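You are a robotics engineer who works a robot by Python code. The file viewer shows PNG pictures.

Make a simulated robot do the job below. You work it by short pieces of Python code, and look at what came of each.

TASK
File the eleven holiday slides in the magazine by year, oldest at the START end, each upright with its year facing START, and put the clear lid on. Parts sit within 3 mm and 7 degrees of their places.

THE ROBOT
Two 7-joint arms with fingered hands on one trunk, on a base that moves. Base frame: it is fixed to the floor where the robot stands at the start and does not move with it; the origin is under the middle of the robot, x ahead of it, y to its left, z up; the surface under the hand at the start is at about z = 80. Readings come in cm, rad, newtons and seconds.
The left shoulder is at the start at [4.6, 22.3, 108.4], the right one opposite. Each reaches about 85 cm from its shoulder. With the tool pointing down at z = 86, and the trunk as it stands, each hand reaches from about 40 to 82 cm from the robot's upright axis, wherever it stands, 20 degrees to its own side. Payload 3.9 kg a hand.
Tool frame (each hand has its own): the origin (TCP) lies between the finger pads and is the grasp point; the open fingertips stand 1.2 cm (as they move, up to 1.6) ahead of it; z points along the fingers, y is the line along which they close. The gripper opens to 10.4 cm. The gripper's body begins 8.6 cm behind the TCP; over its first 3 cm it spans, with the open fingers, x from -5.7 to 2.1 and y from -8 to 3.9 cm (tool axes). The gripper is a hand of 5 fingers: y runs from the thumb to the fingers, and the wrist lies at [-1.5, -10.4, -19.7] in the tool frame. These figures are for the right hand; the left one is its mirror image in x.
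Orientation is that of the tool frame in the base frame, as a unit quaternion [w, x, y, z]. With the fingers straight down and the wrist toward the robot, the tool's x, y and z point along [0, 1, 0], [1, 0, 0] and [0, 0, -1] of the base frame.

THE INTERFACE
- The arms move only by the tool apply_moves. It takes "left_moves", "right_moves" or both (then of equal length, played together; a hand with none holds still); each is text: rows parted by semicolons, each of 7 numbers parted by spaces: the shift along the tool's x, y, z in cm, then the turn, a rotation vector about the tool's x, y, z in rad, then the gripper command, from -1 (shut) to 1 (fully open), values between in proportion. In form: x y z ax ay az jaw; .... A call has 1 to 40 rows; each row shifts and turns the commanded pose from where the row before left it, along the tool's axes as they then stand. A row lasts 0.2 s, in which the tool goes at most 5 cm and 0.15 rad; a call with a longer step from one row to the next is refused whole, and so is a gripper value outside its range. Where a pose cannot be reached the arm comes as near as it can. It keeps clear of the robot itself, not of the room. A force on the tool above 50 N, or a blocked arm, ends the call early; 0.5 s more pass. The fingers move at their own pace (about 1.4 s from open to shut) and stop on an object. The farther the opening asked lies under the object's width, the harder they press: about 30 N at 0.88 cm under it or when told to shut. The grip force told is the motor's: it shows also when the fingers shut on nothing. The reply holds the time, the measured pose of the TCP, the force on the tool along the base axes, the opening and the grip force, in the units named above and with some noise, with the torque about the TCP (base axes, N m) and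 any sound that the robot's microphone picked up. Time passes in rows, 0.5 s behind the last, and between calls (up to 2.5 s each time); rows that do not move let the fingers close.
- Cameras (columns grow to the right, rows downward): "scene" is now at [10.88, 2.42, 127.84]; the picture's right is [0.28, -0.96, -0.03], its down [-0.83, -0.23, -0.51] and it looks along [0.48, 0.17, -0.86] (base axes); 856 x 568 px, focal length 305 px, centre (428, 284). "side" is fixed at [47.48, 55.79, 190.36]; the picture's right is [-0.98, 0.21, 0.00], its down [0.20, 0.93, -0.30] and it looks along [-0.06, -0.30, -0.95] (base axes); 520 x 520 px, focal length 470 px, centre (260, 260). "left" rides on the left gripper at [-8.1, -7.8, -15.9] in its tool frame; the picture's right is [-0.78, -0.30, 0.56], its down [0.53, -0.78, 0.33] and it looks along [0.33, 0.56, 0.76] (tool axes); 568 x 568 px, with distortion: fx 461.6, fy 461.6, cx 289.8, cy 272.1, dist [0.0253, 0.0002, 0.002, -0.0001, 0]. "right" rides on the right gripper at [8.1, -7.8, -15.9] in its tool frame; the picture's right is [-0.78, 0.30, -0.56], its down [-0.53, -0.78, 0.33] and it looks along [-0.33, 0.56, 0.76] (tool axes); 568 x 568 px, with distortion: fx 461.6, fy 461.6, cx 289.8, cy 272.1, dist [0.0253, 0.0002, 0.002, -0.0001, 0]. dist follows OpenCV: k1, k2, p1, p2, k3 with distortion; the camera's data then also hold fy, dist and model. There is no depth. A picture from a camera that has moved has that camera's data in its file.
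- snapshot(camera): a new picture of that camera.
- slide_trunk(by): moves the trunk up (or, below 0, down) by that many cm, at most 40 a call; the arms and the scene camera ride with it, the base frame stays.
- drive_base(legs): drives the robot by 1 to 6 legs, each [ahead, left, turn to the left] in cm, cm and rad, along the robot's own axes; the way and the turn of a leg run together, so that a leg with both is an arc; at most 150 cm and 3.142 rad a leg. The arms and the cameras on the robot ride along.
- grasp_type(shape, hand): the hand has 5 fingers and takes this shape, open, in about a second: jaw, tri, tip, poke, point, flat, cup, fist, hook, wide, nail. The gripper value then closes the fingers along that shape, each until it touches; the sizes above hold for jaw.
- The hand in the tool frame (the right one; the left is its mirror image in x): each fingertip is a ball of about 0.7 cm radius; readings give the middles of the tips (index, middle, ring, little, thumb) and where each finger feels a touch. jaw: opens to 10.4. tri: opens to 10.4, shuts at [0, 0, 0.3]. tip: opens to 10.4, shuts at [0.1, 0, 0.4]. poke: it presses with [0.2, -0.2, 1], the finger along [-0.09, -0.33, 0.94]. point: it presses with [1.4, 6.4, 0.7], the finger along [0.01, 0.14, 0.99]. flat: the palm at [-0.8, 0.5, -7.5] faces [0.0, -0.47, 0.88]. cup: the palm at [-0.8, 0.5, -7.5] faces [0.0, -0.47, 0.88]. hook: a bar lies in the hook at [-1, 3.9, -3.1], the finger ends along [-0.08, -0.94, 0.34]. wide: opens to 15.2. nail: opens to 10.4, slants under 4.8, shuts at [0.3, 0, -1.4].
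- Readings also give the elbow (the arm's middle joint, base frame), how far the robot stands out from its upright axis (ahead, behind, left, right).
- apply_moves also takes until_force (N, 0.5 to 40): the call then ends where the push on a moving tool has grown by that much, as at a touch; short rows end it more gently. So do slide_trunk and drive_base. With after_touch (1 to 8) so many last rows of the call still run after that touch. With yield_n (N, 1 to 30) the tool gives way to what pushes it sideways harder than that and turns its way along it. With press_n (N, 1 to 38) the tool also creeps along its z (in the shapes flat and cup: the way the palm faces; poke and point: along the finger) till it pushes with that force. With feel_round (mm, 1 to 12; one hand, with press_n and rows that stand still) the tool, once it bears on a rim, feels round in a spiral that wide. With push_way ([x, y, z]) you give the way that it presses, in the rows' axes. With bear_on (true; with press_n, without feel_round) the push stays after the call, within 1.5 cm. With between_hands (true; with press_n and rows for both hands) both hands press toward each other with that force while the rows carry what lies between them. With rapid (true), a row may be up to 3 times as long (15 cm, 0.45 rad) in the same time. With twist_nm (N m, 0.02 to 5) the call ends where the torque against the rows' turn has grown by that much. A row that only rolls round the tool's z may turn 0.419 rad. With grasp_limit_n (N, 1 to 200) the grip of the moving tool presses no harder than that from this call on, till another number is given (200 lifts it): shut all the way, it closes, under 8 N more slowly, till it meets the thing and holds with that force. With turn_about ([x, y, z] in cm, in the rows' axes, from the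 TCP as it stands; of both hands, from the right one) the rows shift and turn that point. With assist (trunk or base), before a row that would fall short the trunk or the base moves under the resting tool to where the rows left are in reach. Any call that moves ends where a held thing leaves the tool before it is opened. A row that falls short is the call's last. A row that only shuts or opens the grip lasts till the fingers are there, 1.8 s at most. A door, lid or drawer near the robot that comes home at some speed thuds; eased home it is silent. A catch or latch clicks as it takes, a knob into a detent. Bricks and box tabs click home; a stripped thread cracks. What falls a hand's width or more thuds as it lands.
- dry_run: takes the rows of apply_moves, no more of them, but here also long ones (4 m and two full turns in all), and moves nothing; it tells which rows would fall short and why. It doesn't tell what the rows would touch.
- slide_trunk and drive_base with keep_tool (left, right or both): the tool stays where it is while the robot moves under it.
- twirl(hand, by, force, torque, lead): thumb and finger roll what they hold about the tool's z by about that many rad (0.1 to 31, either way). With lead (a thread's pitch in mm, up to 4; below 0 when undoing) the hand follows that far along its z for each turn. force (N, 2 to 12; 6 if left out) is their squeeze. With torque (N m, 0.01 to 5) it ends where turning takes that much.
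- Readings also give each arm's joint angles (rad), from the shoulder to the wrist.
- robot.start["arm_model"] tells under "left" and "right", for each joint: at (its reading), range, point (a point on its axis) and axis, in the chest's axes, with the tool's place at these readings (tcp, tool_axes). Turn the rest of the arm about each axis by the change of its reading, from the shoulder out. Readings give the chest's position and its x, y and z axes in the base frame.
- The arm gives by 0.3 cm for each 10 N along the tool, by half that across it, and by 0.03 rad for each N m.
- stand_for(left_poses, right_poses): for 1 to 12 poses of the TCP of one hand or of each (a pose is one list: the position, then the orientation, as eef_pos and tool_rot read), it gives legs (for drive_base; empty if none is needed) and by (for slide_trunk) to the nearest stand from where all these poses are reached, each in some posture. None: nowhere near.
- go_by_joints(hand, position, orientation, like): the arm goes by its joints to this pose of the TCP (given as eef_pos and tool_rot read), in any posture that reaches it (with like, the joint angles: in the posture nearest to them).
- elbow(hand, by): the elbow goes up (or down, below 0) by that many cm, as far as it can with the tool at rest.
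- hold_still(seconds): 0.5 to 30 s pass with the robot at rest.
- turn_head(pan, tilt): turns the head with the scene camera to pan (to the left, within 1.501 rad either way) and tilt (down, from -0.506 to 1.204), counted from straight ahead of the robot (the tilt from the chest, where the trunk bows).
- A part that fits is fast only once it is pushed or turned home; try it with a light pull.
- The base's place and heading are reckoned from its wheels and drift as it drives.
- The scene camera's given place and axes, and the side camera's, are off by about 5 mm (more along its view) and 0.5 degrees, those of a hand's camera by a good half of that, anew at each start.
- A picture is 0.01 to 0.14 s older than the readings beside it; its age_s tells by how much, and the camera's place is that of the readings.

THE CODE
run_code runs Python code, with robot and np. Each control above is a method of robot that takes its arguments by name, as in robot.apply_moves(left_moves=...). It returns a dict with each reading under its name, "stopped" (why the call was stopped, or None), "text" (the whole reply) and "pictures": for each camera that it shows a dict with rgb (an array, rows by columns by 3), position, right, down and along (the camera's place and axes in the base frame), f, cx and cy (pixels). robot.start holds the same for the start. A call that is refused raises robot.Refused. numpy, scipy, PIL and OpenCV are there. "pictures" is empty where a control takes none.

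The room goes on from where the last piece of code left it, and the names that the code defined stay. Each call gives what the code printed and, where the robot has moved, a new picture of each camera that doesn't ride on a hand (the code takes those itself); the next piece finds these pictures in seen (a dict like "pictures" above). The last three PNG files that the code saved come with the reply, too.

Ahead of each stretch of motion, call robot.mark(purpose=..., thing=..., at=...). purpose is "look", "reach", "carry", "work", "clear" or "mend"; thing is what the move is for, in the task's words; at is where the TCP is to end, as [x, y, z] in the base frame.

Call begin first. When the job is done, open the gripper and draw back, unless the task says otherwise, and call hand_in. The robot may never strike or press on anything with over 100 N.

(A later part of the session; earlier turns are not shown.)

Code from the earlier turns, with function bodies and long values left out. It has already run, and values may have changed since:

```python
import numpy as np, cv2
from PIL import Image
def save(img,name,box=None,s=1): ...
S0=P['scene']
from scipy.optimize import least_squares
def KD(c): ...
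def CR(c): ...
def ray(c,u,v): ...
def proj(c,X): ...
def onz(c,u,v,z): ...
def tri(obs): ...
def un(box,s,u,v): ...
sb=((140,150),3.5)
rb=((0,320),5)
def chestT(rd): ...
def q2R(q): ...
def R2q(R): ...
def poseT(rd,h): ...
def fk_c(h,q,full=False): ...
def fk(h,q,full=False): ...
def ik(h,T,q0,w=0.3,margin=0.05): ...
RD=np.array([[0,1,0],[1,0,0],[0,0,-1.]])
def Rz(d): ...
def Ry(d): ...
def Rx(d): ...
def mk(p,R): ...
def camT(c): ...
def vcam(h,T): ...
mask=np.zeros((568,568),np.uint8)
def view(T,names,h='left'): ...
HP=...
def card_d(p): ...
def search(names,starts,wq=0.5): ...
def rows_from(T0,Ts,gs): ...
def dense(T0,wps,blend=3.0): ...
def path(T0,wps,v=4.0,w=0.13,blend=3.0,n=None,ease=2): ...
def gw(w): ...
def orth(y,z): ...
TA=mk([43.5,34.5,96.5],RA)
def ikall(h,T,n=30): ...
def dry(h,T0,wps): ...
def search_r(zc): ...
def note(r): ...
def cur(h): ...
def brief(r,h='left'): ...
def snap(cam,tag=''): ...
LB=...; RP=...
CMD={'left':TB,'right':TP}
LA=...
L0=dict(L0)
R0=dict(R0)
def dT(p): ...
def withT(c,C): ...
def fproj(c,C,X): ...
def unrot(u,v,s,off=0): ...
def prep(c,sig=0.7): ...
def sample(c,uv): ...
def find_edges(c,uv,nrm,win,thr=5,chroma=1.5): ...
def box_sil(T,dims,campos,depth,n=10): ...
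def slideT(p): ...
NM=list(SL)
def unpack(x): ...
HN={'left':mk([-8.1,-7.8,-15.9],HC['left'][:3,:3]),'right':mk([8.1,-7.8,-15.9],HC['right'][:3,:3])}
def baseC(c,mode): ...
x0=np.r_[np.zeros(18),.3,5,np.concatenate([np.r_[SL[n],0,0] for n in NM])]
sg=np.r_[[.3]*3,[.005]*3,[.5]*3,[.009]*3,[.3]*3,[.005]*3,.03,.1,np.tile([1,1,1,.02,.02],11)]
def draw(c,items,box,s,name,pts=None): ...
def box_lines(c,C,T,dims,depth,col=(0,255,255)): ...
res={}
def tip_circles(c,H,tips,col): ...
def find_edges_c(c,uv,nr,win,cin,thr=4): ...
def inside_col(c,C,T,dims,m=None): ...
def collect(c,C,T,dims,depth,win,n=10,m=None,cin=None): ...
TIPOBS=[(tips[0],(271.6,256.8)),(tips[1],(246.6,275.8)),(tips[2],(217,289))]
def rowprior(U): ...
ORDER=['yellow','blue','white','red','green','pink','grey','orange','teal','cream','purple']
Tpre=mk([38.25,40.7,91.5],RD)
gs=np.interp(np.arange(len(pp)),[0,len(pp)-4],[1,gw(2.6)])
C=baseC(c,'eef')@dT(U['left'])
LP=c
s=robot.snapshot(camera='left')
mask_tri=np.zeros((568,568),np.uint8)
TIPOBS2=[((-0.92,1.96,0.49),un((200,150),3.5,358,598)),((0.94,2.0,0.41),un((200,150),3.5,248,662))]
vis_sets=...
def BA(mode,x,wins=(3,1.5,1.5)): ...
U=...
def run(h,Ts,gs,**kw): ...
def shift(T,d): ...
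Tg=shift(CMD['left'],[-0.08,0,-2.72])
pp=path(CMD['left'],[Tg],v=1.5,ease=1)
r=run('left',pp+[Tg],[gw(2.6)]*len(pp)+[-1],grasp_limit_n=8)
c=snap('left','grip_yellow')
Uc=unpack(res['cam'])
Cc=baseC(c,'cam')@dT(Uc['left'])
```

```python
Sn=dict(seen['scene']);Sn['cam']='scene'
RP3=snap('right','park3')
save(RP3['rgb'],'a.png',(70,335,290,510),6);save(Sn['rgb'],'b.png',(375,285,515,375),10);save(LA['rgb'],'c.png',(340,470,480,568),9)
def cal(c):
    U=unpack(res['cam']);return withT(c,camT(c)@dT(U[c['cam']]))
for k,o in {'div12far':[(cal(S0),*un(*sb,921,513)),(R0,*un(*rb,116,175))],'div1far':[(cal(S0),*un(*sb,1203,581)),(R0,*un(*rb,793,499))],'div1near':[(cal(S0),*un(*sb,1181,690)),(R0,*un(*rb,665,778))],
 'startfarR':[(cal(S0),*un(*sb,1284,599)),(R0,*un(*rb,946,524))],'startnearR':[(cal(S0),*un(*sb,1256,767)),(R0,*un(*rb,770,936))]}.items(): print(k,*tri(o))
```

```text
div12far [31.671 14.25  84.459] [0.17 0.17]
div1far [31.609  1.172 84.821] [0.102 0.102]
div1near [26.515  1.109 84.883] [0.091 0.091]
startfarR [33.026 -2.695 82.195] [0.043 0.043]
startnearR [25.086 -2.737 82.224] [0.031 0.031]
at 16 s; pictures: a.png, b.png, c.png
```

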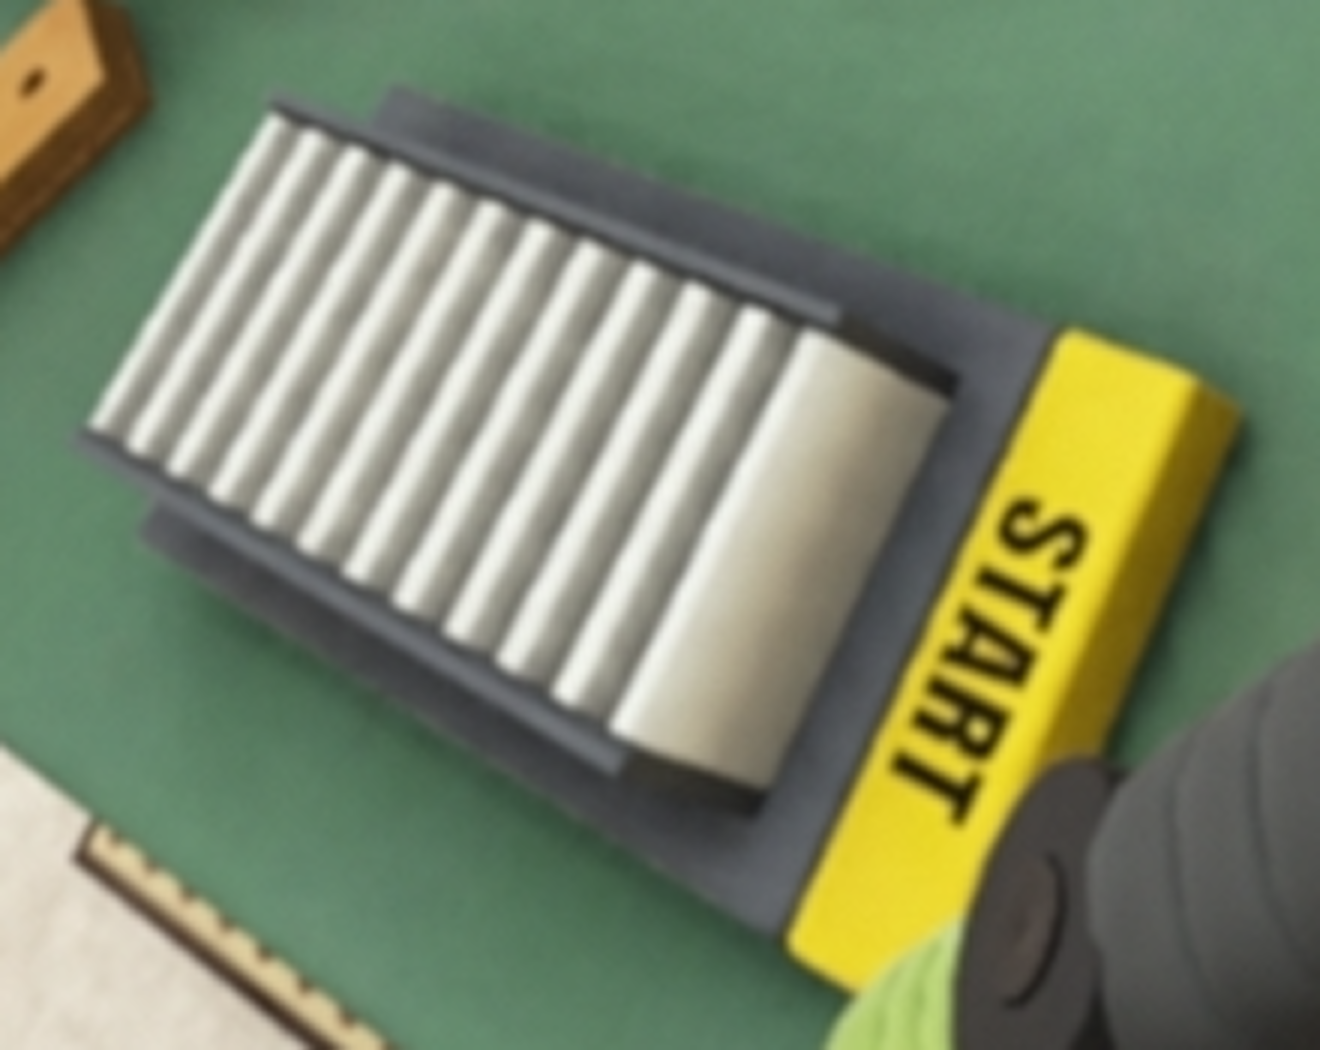

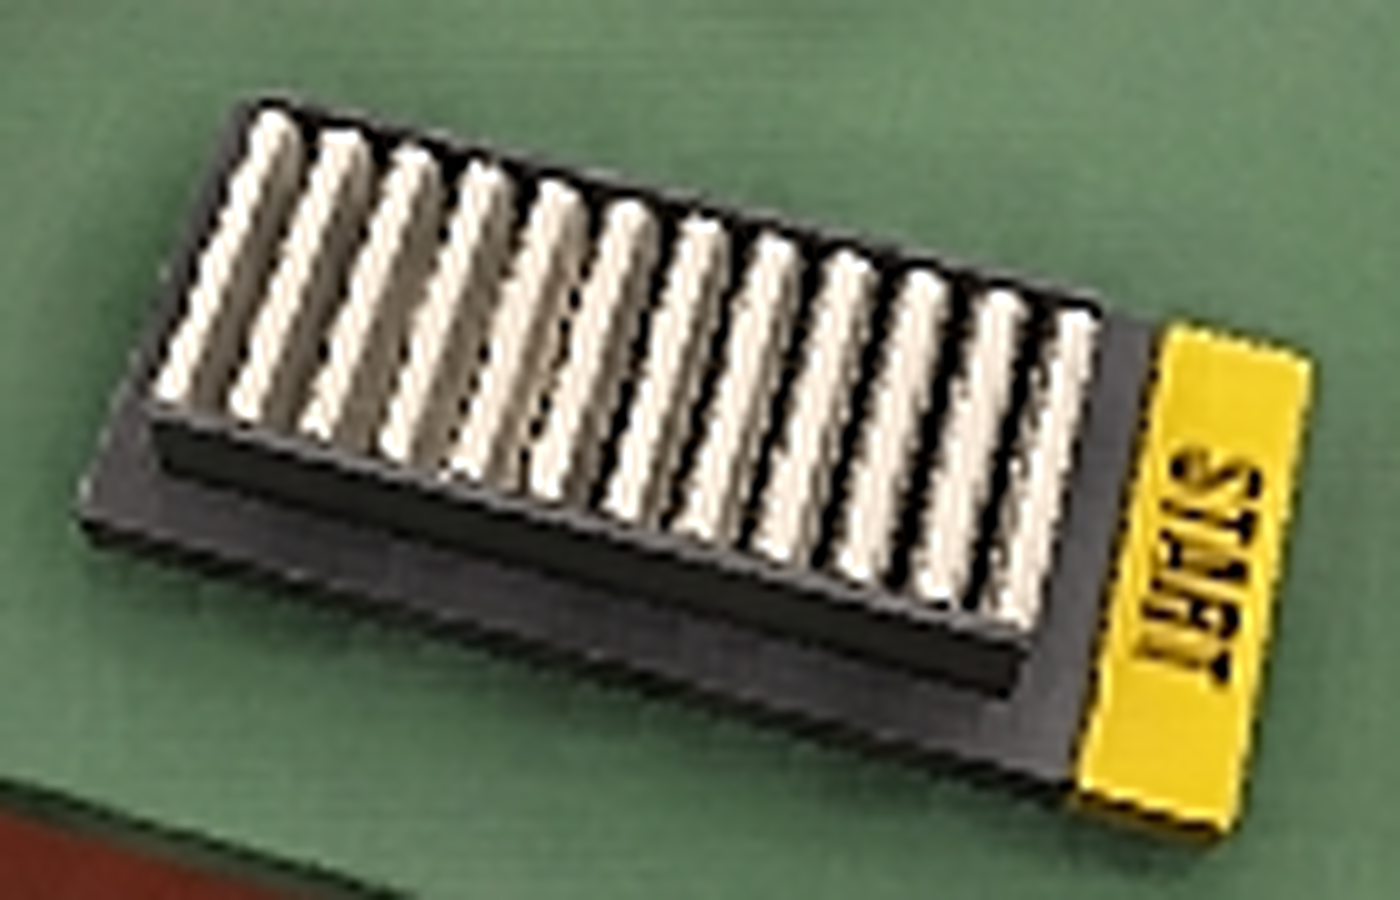

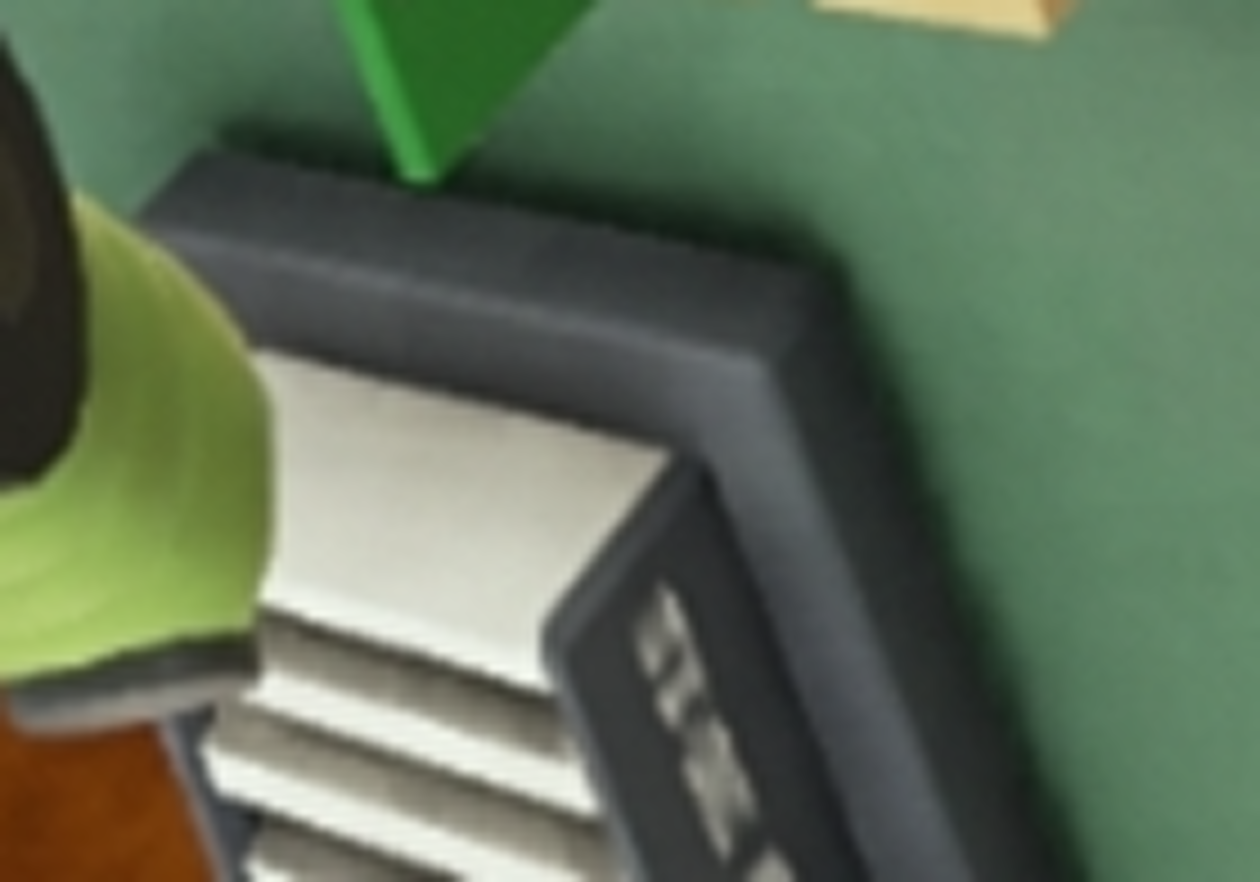

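```python
RM=Rz(-90)@RD
def carry_wps(T0,Th):
    p=T0[:3,3];e=Th[:3,3]
    up=shift(T0,[0,0,95.3-p[2]])
    mid=mk([max(33,(p[0]+e[0])/2),(p[1]+e[1])/2+1,96.5],Rz(-55)@RD)
    top=shift(Th,[0,0.6,3.0])
    return [up,mid,top,Th],[2.0,8,2.5]
Th=mk([29.05,1.6,91.2],RM)
w,bl=carry_wps(CMD['left'],Th)
pp=path(CMD['left'],w,blend=bl,v=4.0,w=.13,ease=3)
print(len(pp));print(np.array([T[:3,3] for T in pp]))
d=robot.dry_run(left_moves=rows_from(CMD['left'],pp,[-1]*40))['text'];print(d)
if d.startswith('every row'):
    robot.mark(purpose='carry',thing='slide 1968 (yellow)',at=[29.05,1.6,87.0])
    r=run('left',pp,-1);brief(r);print(r['left_fingertips'],r.get('left_touch'))
    H1=snap('left','hover1');RH1=snap('right','hover1')
    save(H1['rgb'],'a.png',(200,240,568,568),4);save(RH1['rgb'],'b.png',(40,290,300,520),5)
```

```text
18
[[38.17  40.7   89.738]
 [38.17  40.7   91.655]
 [38.109 40.451 94.49 ]
 [37.524 38.072 95.47 ]
 [36.932 35.665 95.626]
 [36.34  33.257 95.781]
 [35.749 30.85  95.937]
 [35.151 28.413 96.082]
 [34.52  25.814 96.165]
 [33.845 23.    96.168]
 [33.113 19.904 96.065]
 [32.302 16.419 95.815]
 [31.451 12.704 95.411]
 [30.602  8.99  94.983]
 [29.753  5.277 94.555]
 [29.163  2.602 93.804]
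 [29.05   1.788 92.14 ]
 [29.05   1.6   91.2  ]]
every row is in reach
left fingertips at the last pose, as now bent (base frame): [[28.4, 1.1, 90.7], [30.2, 0.9, 90.8], [31.8, 2.2, 97.2], [32.9, 2.3, 97.8], [29.3, 2.3, 90.8]]
t 19.8 stopped: None | left [29.23  1.24 91.13] [0.    1.    0.002 0.   ] F [-0.5, 0.1, 0.2] w 0.0 g 7.9 q [-0.855  2.557  1.009  2.304  1.913 -0.464 -0.113]
[[-0.9, 0.39, 0.47], [0.89, 0.61, 0.29], [2.51, -0.41, -6.52], [3.71, -0.61, -7.09], [-0.02, -0.71, 0.31]] [[-0.75, -0.08, 0.38], [0.89, 0.09, 0.26], None, None, [-0.06, -0.26, 0.28]]
at 20 s; pictures: scene, side, a.png, b.png
```

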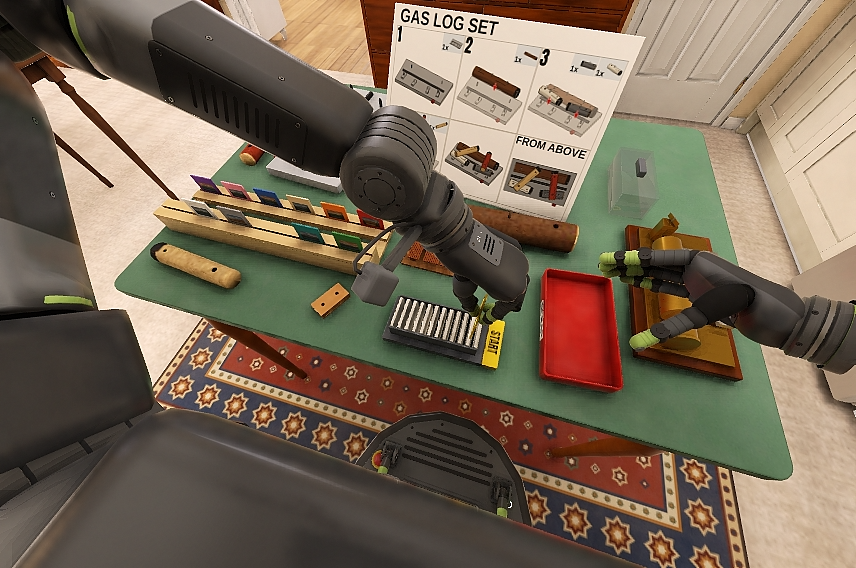

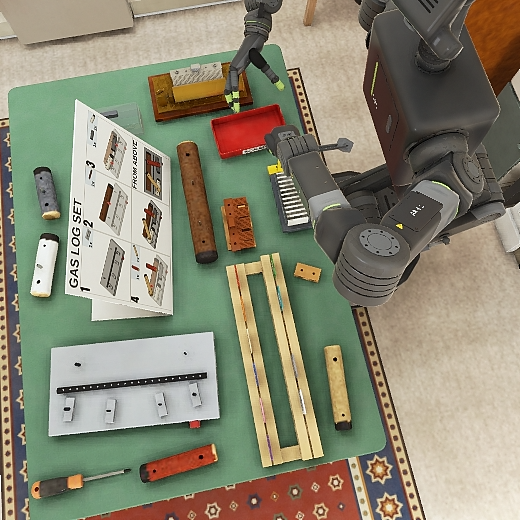

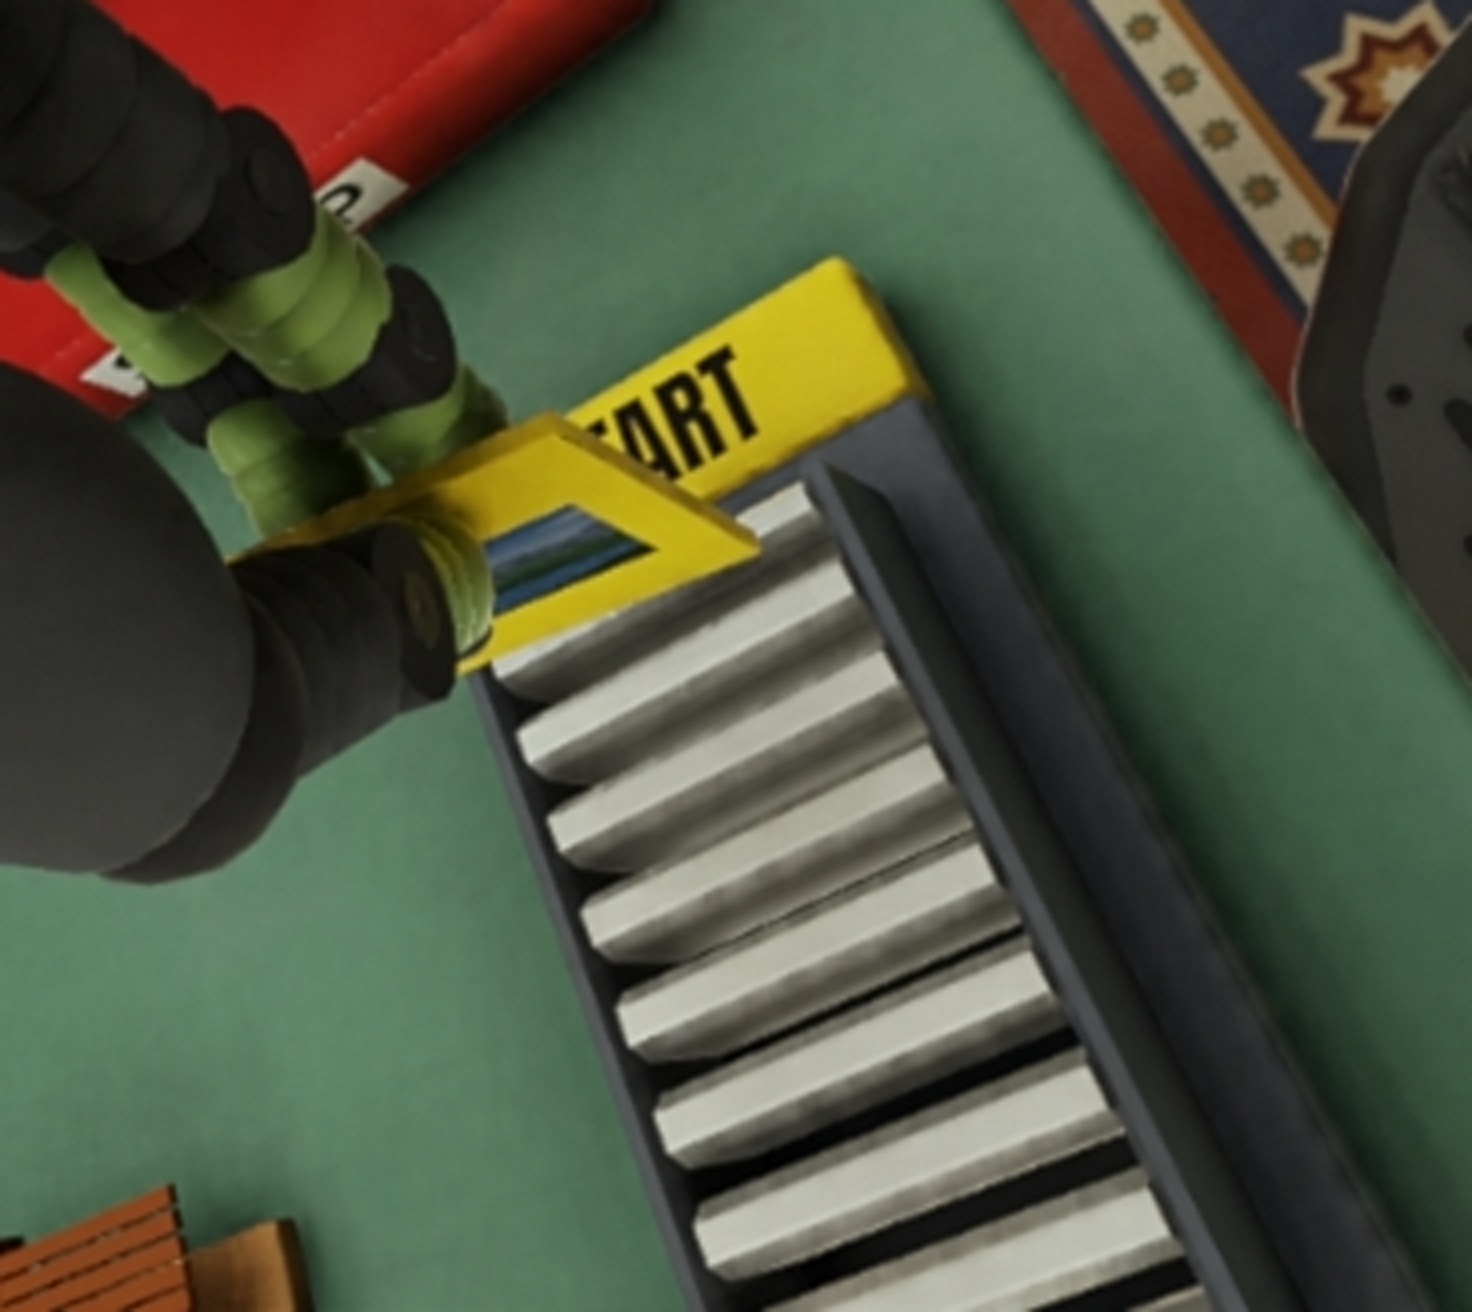

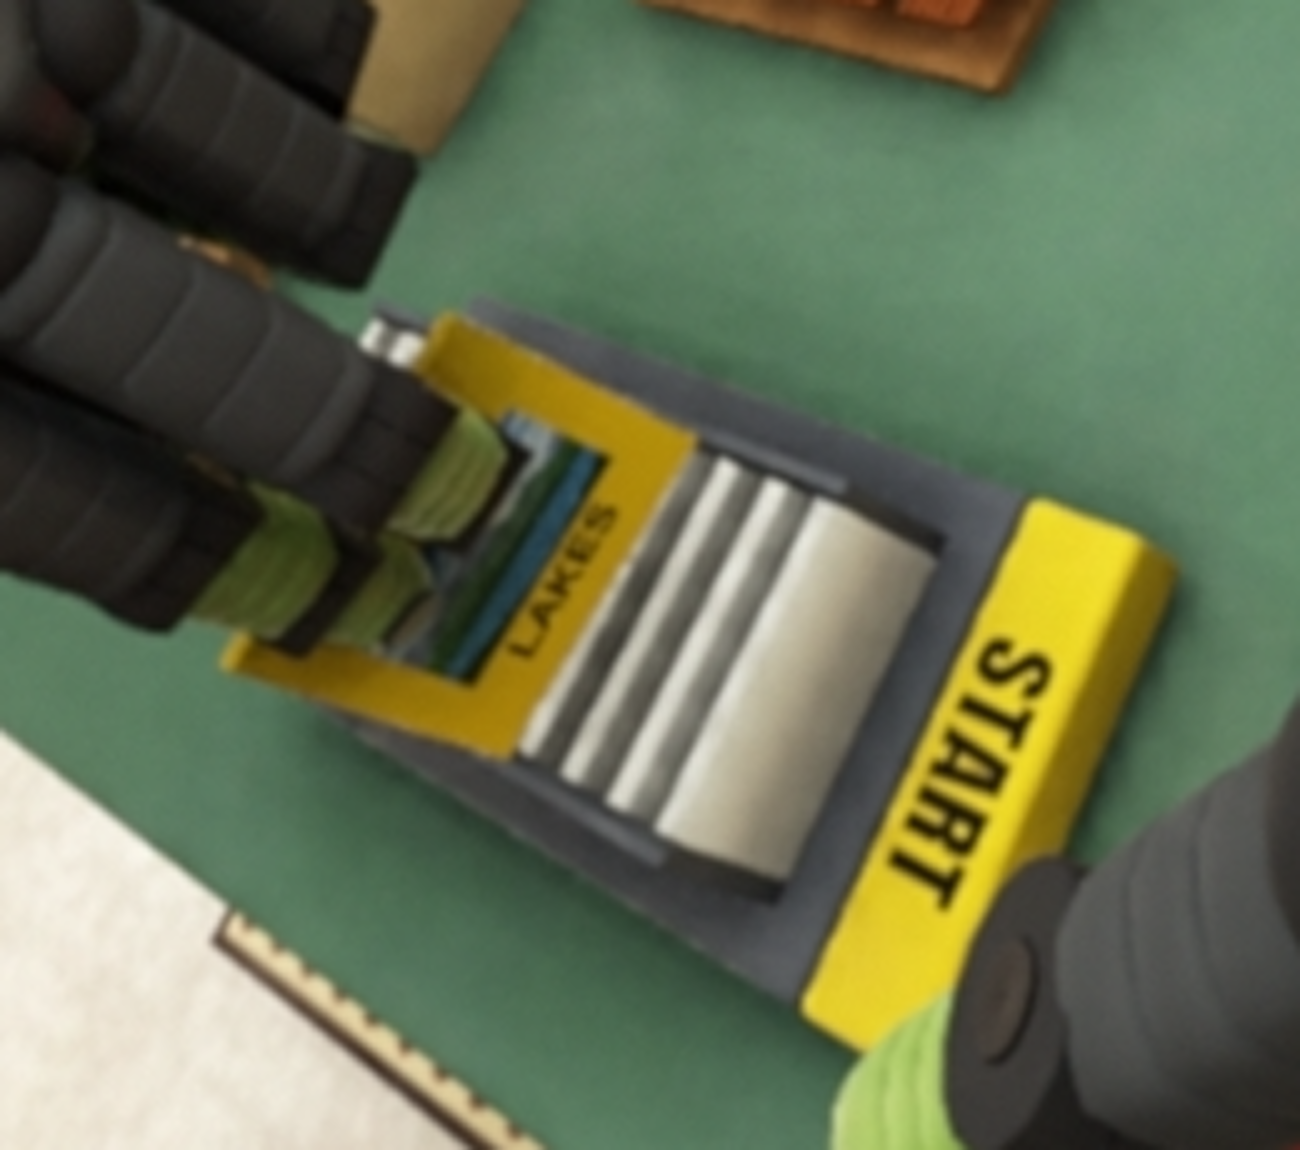

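```python
def enh(img,box,s,g=0.6):
    a=img[box[1]:box[3],box[0]:box[2]].astype(float)/255
    a=(a**g*255).astype(np.uint8);return cv2.resize(a,None,fx=s,fy=s,interpolation=cv2.INTER_CUBIC)
Image.fromarray(enh(H1['rgb'],(305,345,485,568),7)).save('a.png')
Image.fromarray(enh(RP3['rgb'],(150,370,250,480),11)).save('b.png')
Image.fromarray(enh(R0['rgb'],(0,330,190,510),7)).save('c.png')
SH1=dict(seen['scene']);SH1['cam']='scene'
print(H1['position'],(camT(H1)@np.linalg.inv(HN['left']))[:3,3],RH1['position'],RP3['position'],RP['position'])
```

```text
[ 21.21   9.09 106.9 ] [29.345  1.301 91.013] [ 29.88 -26.32 110.18] [ 29.94 -26.07 110.25] [ 29.94 -26.1  110.24]
at 20 s; pictures: a.png, b.png, c.png
```

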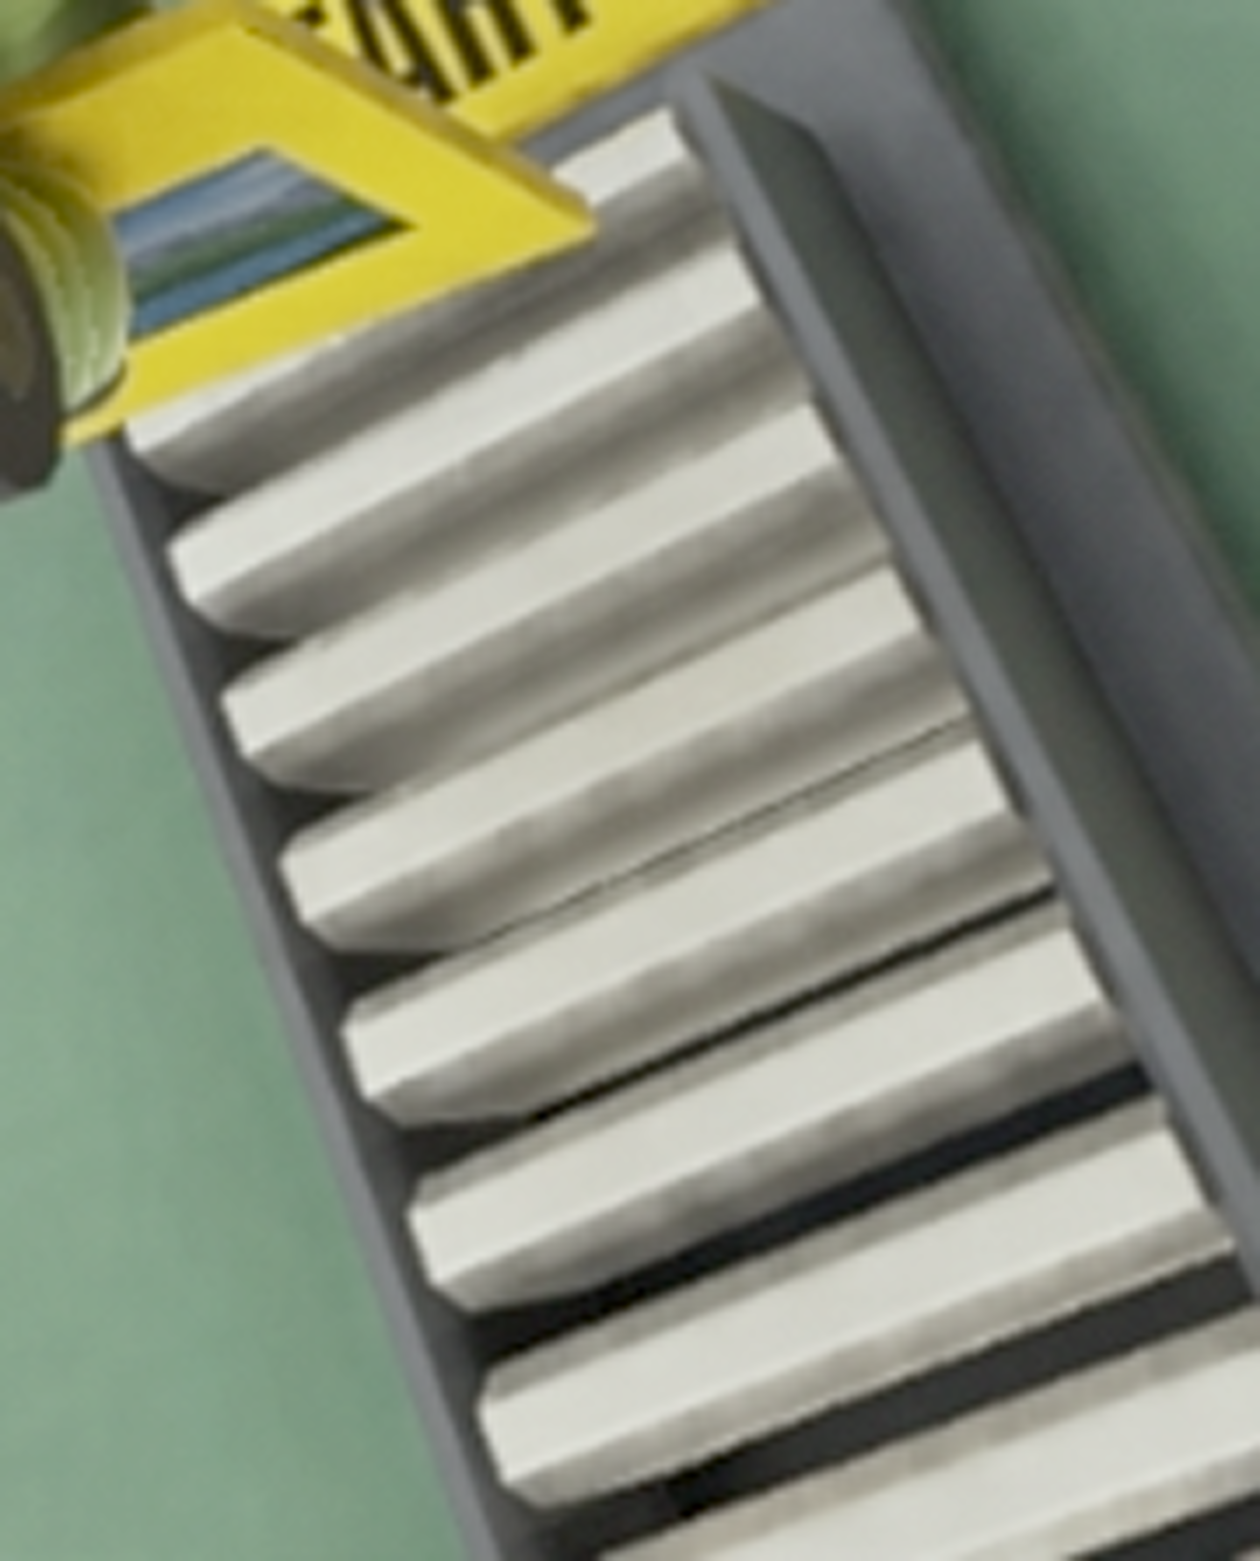

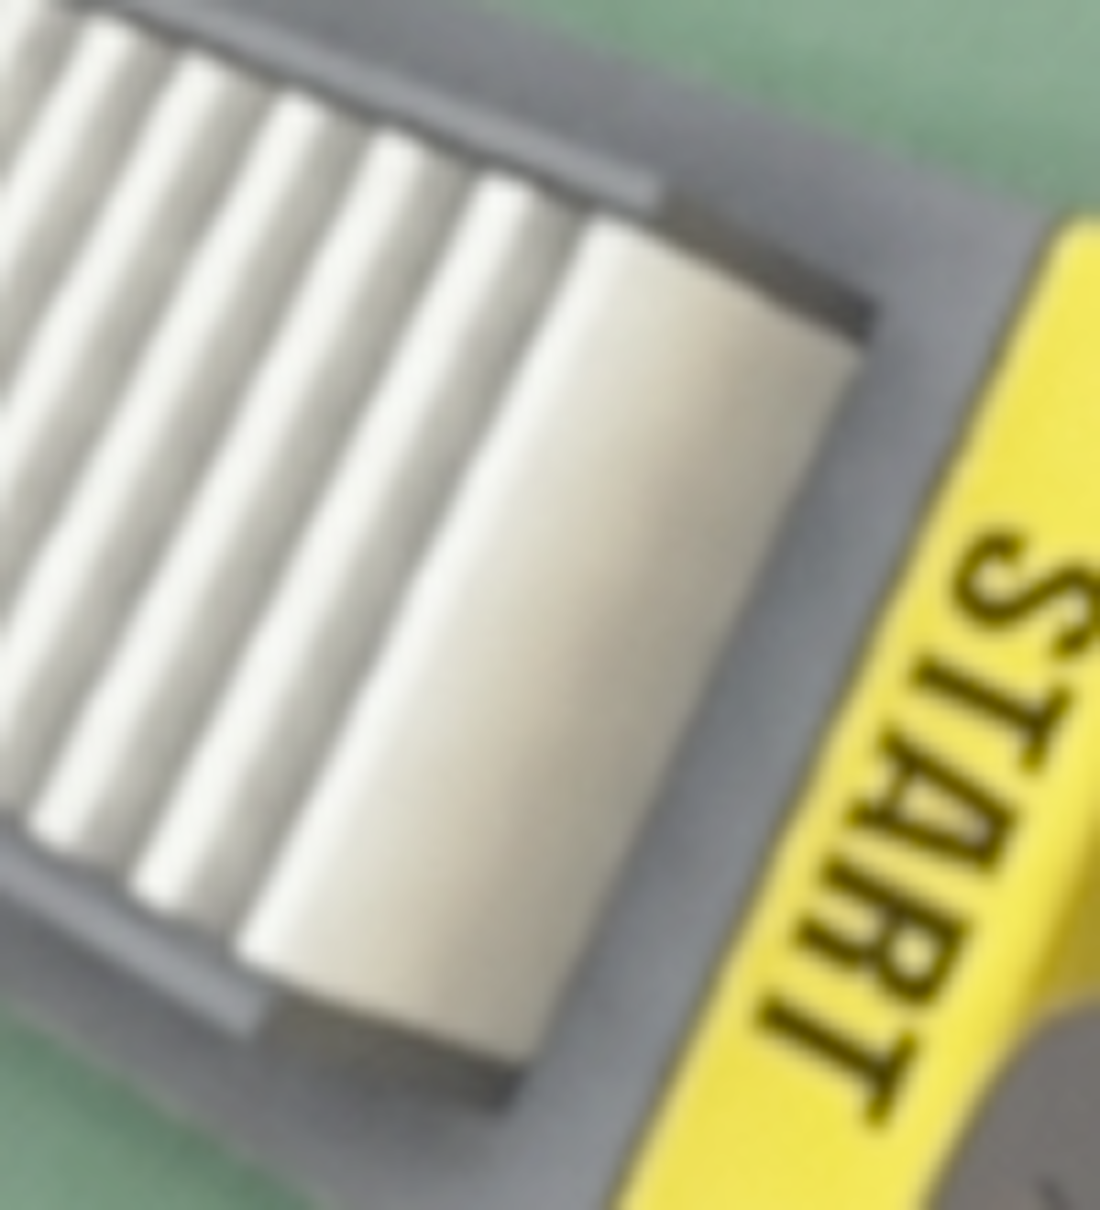

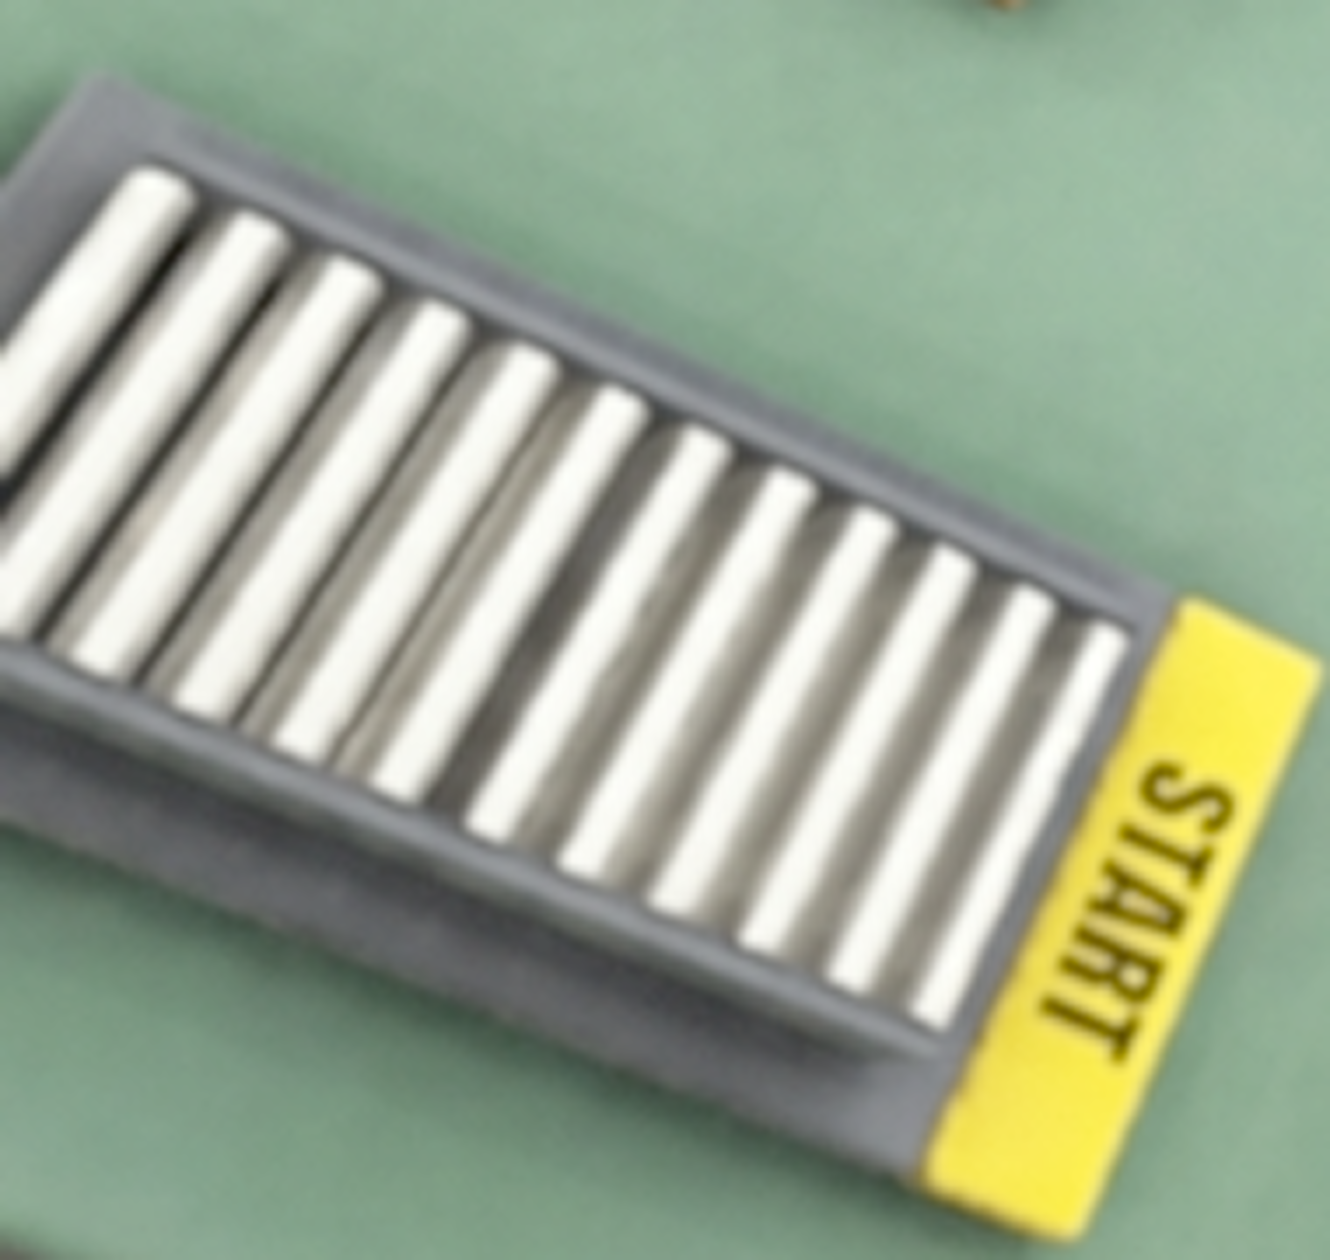

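```python
MK=['x','y','z','yaw','p','ht','a','wt','wh','dep','pw','py0','py1','sy0','wy']
M0=dict(x=29.1,y=7.7,z=84.9,yaw=0,p=1.2,ht=.2,a=2.62,wt=.3,wh=.2,dep=3.0,pw=4.0,py0=8.2,py1=8.2,sy0=10.4,wy=.4)
MS=dict(x=1,y=1,z=1,yaw=.05,p=.05,ht=.1,a=.2,wt=.1,wh=.2,dep=1,pw=.5,py0=.5,py1=.5,sy0=.5,wy=.2)
def magT(m): return mk([m['x'],m['y'],m['z']],Rz(np.degrees(m['yaw'])))
def dy(m,i): return (i-6.5)*m['p']
hb=((305,345),7);hb4=((200,240),4);pb=((70,335),6);r7=((0,330),7);s10=((375,285),10);a9=((340,470),9)
MO=[]
for i,(A,B) in {2:((168,551),(192,597)),3:((221,703),(246,756)),4:((278,866),(307,922)),5:((341,1032),(372,1100)),6:((408,1214),(441,1286)),7:((479,1410),(514,1487))}.items():
    MO+=[(H1,lambda m,i=i:(m['a'],dy(m,i)-m['ht'],0),un(*hb,*A),.4),(H1,lambda m,i=i:(m['a'],dy(m,i)+m['ht'],0),un(*hb,*B),.4)]
w0=lambda m:dy(m,1)-m['wy']
MO+=[(H1,lambda m:(-m['a']-m['wt'],w0(m),m['wh']),un(*hb,708,73),.7),(H1,lambda m:(-m['a']-m['wt'],w0(m),-m['dep']),un(*hb,814,130),1.5),
 (H1,lambda m:(-m['pw'],-m['sy0'],-m['dep']),un(*hb4,840,255),1),(H1,lambda m:(-m['pw'],-m['py0'],-m['dep']),un(*hb4,907,390),1)]
MO+=[(RP3,f_,un(*pb,*p),s) for f_,p,s in [(lambda m:(m['pw'],-m['py0'],-m['dep']),(1068,326),.7),(lambda m:(m['pw'],-m['sy0'],-m['dep']),(1194,373),.7),(lambda m:(-m['pw'],-m['py0'],-m['dep']),(784,944),.7),
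 (lambda m:(m['pw'],m['py1'],-m['dep']),(397,85),.7),(lambda m:(-m['pw'],m['py1'],-m['dep']),(135,537),.7),
 (lambda m:(m['a']+m['wt'],w0(m),m['wh']),(845,305),.5),(lambda m:(m['a'],w0(m),m['wh']),(834,326),.5),(lambda m:(-m['a']-m['wt'],w0(m),m['wh']),(617,777),.5),(lambda m:(-m['a'],w0(m),m['wh']),(630,752),.5),
 (lambda m:(m['a'],dy(m,1)+m['ht'],0),(805,328),.5),(lambda m:(-m['a'],dy(m,1)+m['ht'],0),(609,724),.5),(lambda m:(m['a'],dy(m,12)+m['ht'],0),(270,113),.5),(lambda m:(-m['a'],dy(m,12)+m['ht'],0),(88,427),.5),
 (lambda m:(m['a'],w0(m),-m['dep']),(951,401),.6),(lambda m:(-m['a'],w0(m),-m['dep']),(768,792),.6)]]
for i,p in zip(range(12,0,-1),[(150,168),(247,213),(338,256),(435,303),(522,343),(612,387),(697,427),(783,468),(865,507),(948,546),(1028,587),(1103,624)]):
    MO.append((R0,lambda m,i=i:(m['a'],dy(m,i),0),un(*r7,*p),.7))
MO+=[(R0,f_,un(*r7,*p),.7) for f_,p in [(lambda m:(m['pw'],-m['py0'],-m['dep']),(1187,595)),(lambda m:(m['pw'],-m['sy0'],-m['dep']),(1327,667)),(lambda m:(-m['pw'],-m['py0'],-m['dep']),(920,1167)),(lambda m:(-m['pw'],-m['sy0'],-m['dep']),(1079,1234)),(lambda m:(m['pw'],m['py1'],-m['dep']),(97,67))]]
MO+=[(Sn,f_,un(*s10,*p),.6) for f_,p in [(lambda m:(m['pw'],-m['py0'],-m['dep']),(1170,323)),(lambda m:(m['pw'],-m['sy0'],-m['dep']),(1313,353)),(lambda m:(-m['pw'],-m['py0'],-m['dep']),(1075,787)),(lambda m:(-m['pw'],-m['sy0'],-m['dep']),(1233,826)),(lambda m:(-m['pw'],m['py1'],-m['dep']),(78,508)),
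 (lambda m:(m['a'],dy(m,1),0),(1078,312)),(lambda m:(m['a'],dy(m,12),0),(275,112)),(lambda m:(-m['a']-m['wt'],w0(m),m['wh']),(1030,645)),(lambda m:(-m['a']-m['wt'],-w0(m),m['wh']),(145,418))]]
MO+=[(LA,f_,un(*a9,*p),.8) for f_,p in [(lambda m:(m['pw'],m['py1'],-m['dep']),(762,365)),(lambda m:(m['a'],-w0(m),-m['dep']),(672,452)),(lambda m:(m['a']+m['wt'],-w0(m),m['wh']),(560,637))]]
Uc=unpack(res['cam']);mount0=np.r_[Uc['left'],Uc['scene'],np.zeros(6)];msig=np.r_[[.1]*3,[.002]*3,[.3]*3,[.005]*3,[.3]*3,[.005]*3]
vs=[H1,RP3,R0,Sn,LA]
def unp2(x):
    m=dict(zip(MK,x[:15]));mo=dict(left=x[15:21],scene=x[21:27],right=x[27:33])
    return m,mo,{id(c):camT(c)@dT(mo[c['cam']])@dT(x[33+6*i:39+6*i]) for i,c in enumerate(vs)}
y0=np.r_[[M0[k] for k in MK],mount0,np.zeros(6*len(vs))];ys=np.r_[[MS[k] for k in MK],msig,np.tile([.04]*3+[.001]*3,len(vs))]
def f(x):
    m,mo,Cs=unp2(x);T=magT(m);r=[]
    for c,g,uv,s in MO: r.append((fproj(c,Cs[id(c)],(T[:3,:3]@np.array(g(m))+T[:3,3])[None])[0]-uv)/s)
    return np.r_[np.concatenate(r),(x-y0)/ys]
o=least_squares(f,y0,loss='soft_l1');ym=o.x;m,mo,Cs=unp2(o.x);print(o.cost,{k:round(v,3) for k,v in m.items()},mo)
print(np.c_[[['left','right','scene'].index(a[0]['cam']) for a in MO],o.fun[:2*len(MO)].reshape(-1,2)].T)
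```

```text
34.474672722377775 {'x': np.float64(29.406), 'y': np.float64(7.499), 'z': np.float64(83.933), 'yaw': np.float64(0.003), 'p': np.float64(1.204), 'ht': np.float64(0.225), 'a': np.float64(2.582), 'wt': np.float64(0.377), 'wh': np.float64(0.012), 'dep': np.float64(2.487), 'pw': np.float64(3.943), 'py0': np.float64(8.162), 'py1': np.float64(7.933), 'sy0': np.float64(10.51), 'wy': np.float64(0.25)} {'left': array([-0.037, -0.322, -0.323,  0.006,  0.008, -0.001]), 'scene': array([-0.254,  0.084,  0.349, -0.007,  0.009,  0.001]), 'right': array([ 0.374,  0.216,  0.894,  0.001, -0.006,  0.005])}
[[ 0.     0.     0.     0.     0.     0.     0.     0.     0.     0.     0.     0.     0.     0.     0.     0.     1.     1.     1.     1.     1.     1.
   1.     1.     1.     1.     1.     1.     1.     1.     1.     1.     1.     1.     1.     1.     1.     1.     1.     1.     1.     1.     1.     1.
   1.     1.     1.     1.     2.     2.     2.     2.     2.     2.     2.     2.     2.     0.     0.     0.   ]
 [ 0.428 -0.918  1.214 -0.066  1.739 -0.506  1.404 -1.044  1.056 -1.541  0.847 -1.835 -0.284  0.465 -1.826 -0.317 -0.966  0.166  0.    -0.674  0.266 -0.134
  -1.011 -0.011  0.791  0.844  0.159 -0.228 -0.334  0.169  0.352  0.429  0.244  0.854 -0.171  0.449  0.076  0.356  0.079  0.276 -0.059 -0.1    0.573 -0.684
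  -1.196 -0.54  -0.982 -0.294 -0.055  0.074  0.549  0.041  0.477  0.394 -0.379 -0.715 -0.331 -0.863  0.263  0.53 ]
 [-0.991  2.501 -0.911  1.257 -1.512  0.876  0.385 -0.089  0.509  0.184  0.003 -0.355 -0.445  0.366 -0.89  -1.48   0.046  0.306  0.21  -0.744  0.503  0.455
   2.84  -0.168 -2.439 -0.919  2.349 -0.455 -0.312 -0.727 -0.037 -0.032  0.067  0.389 -0.283  0.302 -0.095  0.165  0.067  0.228  0.244 -0.286 -0.136 -0.009
  -0.913  0.604  0.067 -0.05  -0.1    0.748 -0.597 -0.132  1.072 -0.407  0.015  0.361 -0.525  0.249 -0.949  0.449]]
at 20 s; pictures: none, as the robot has not moved
```

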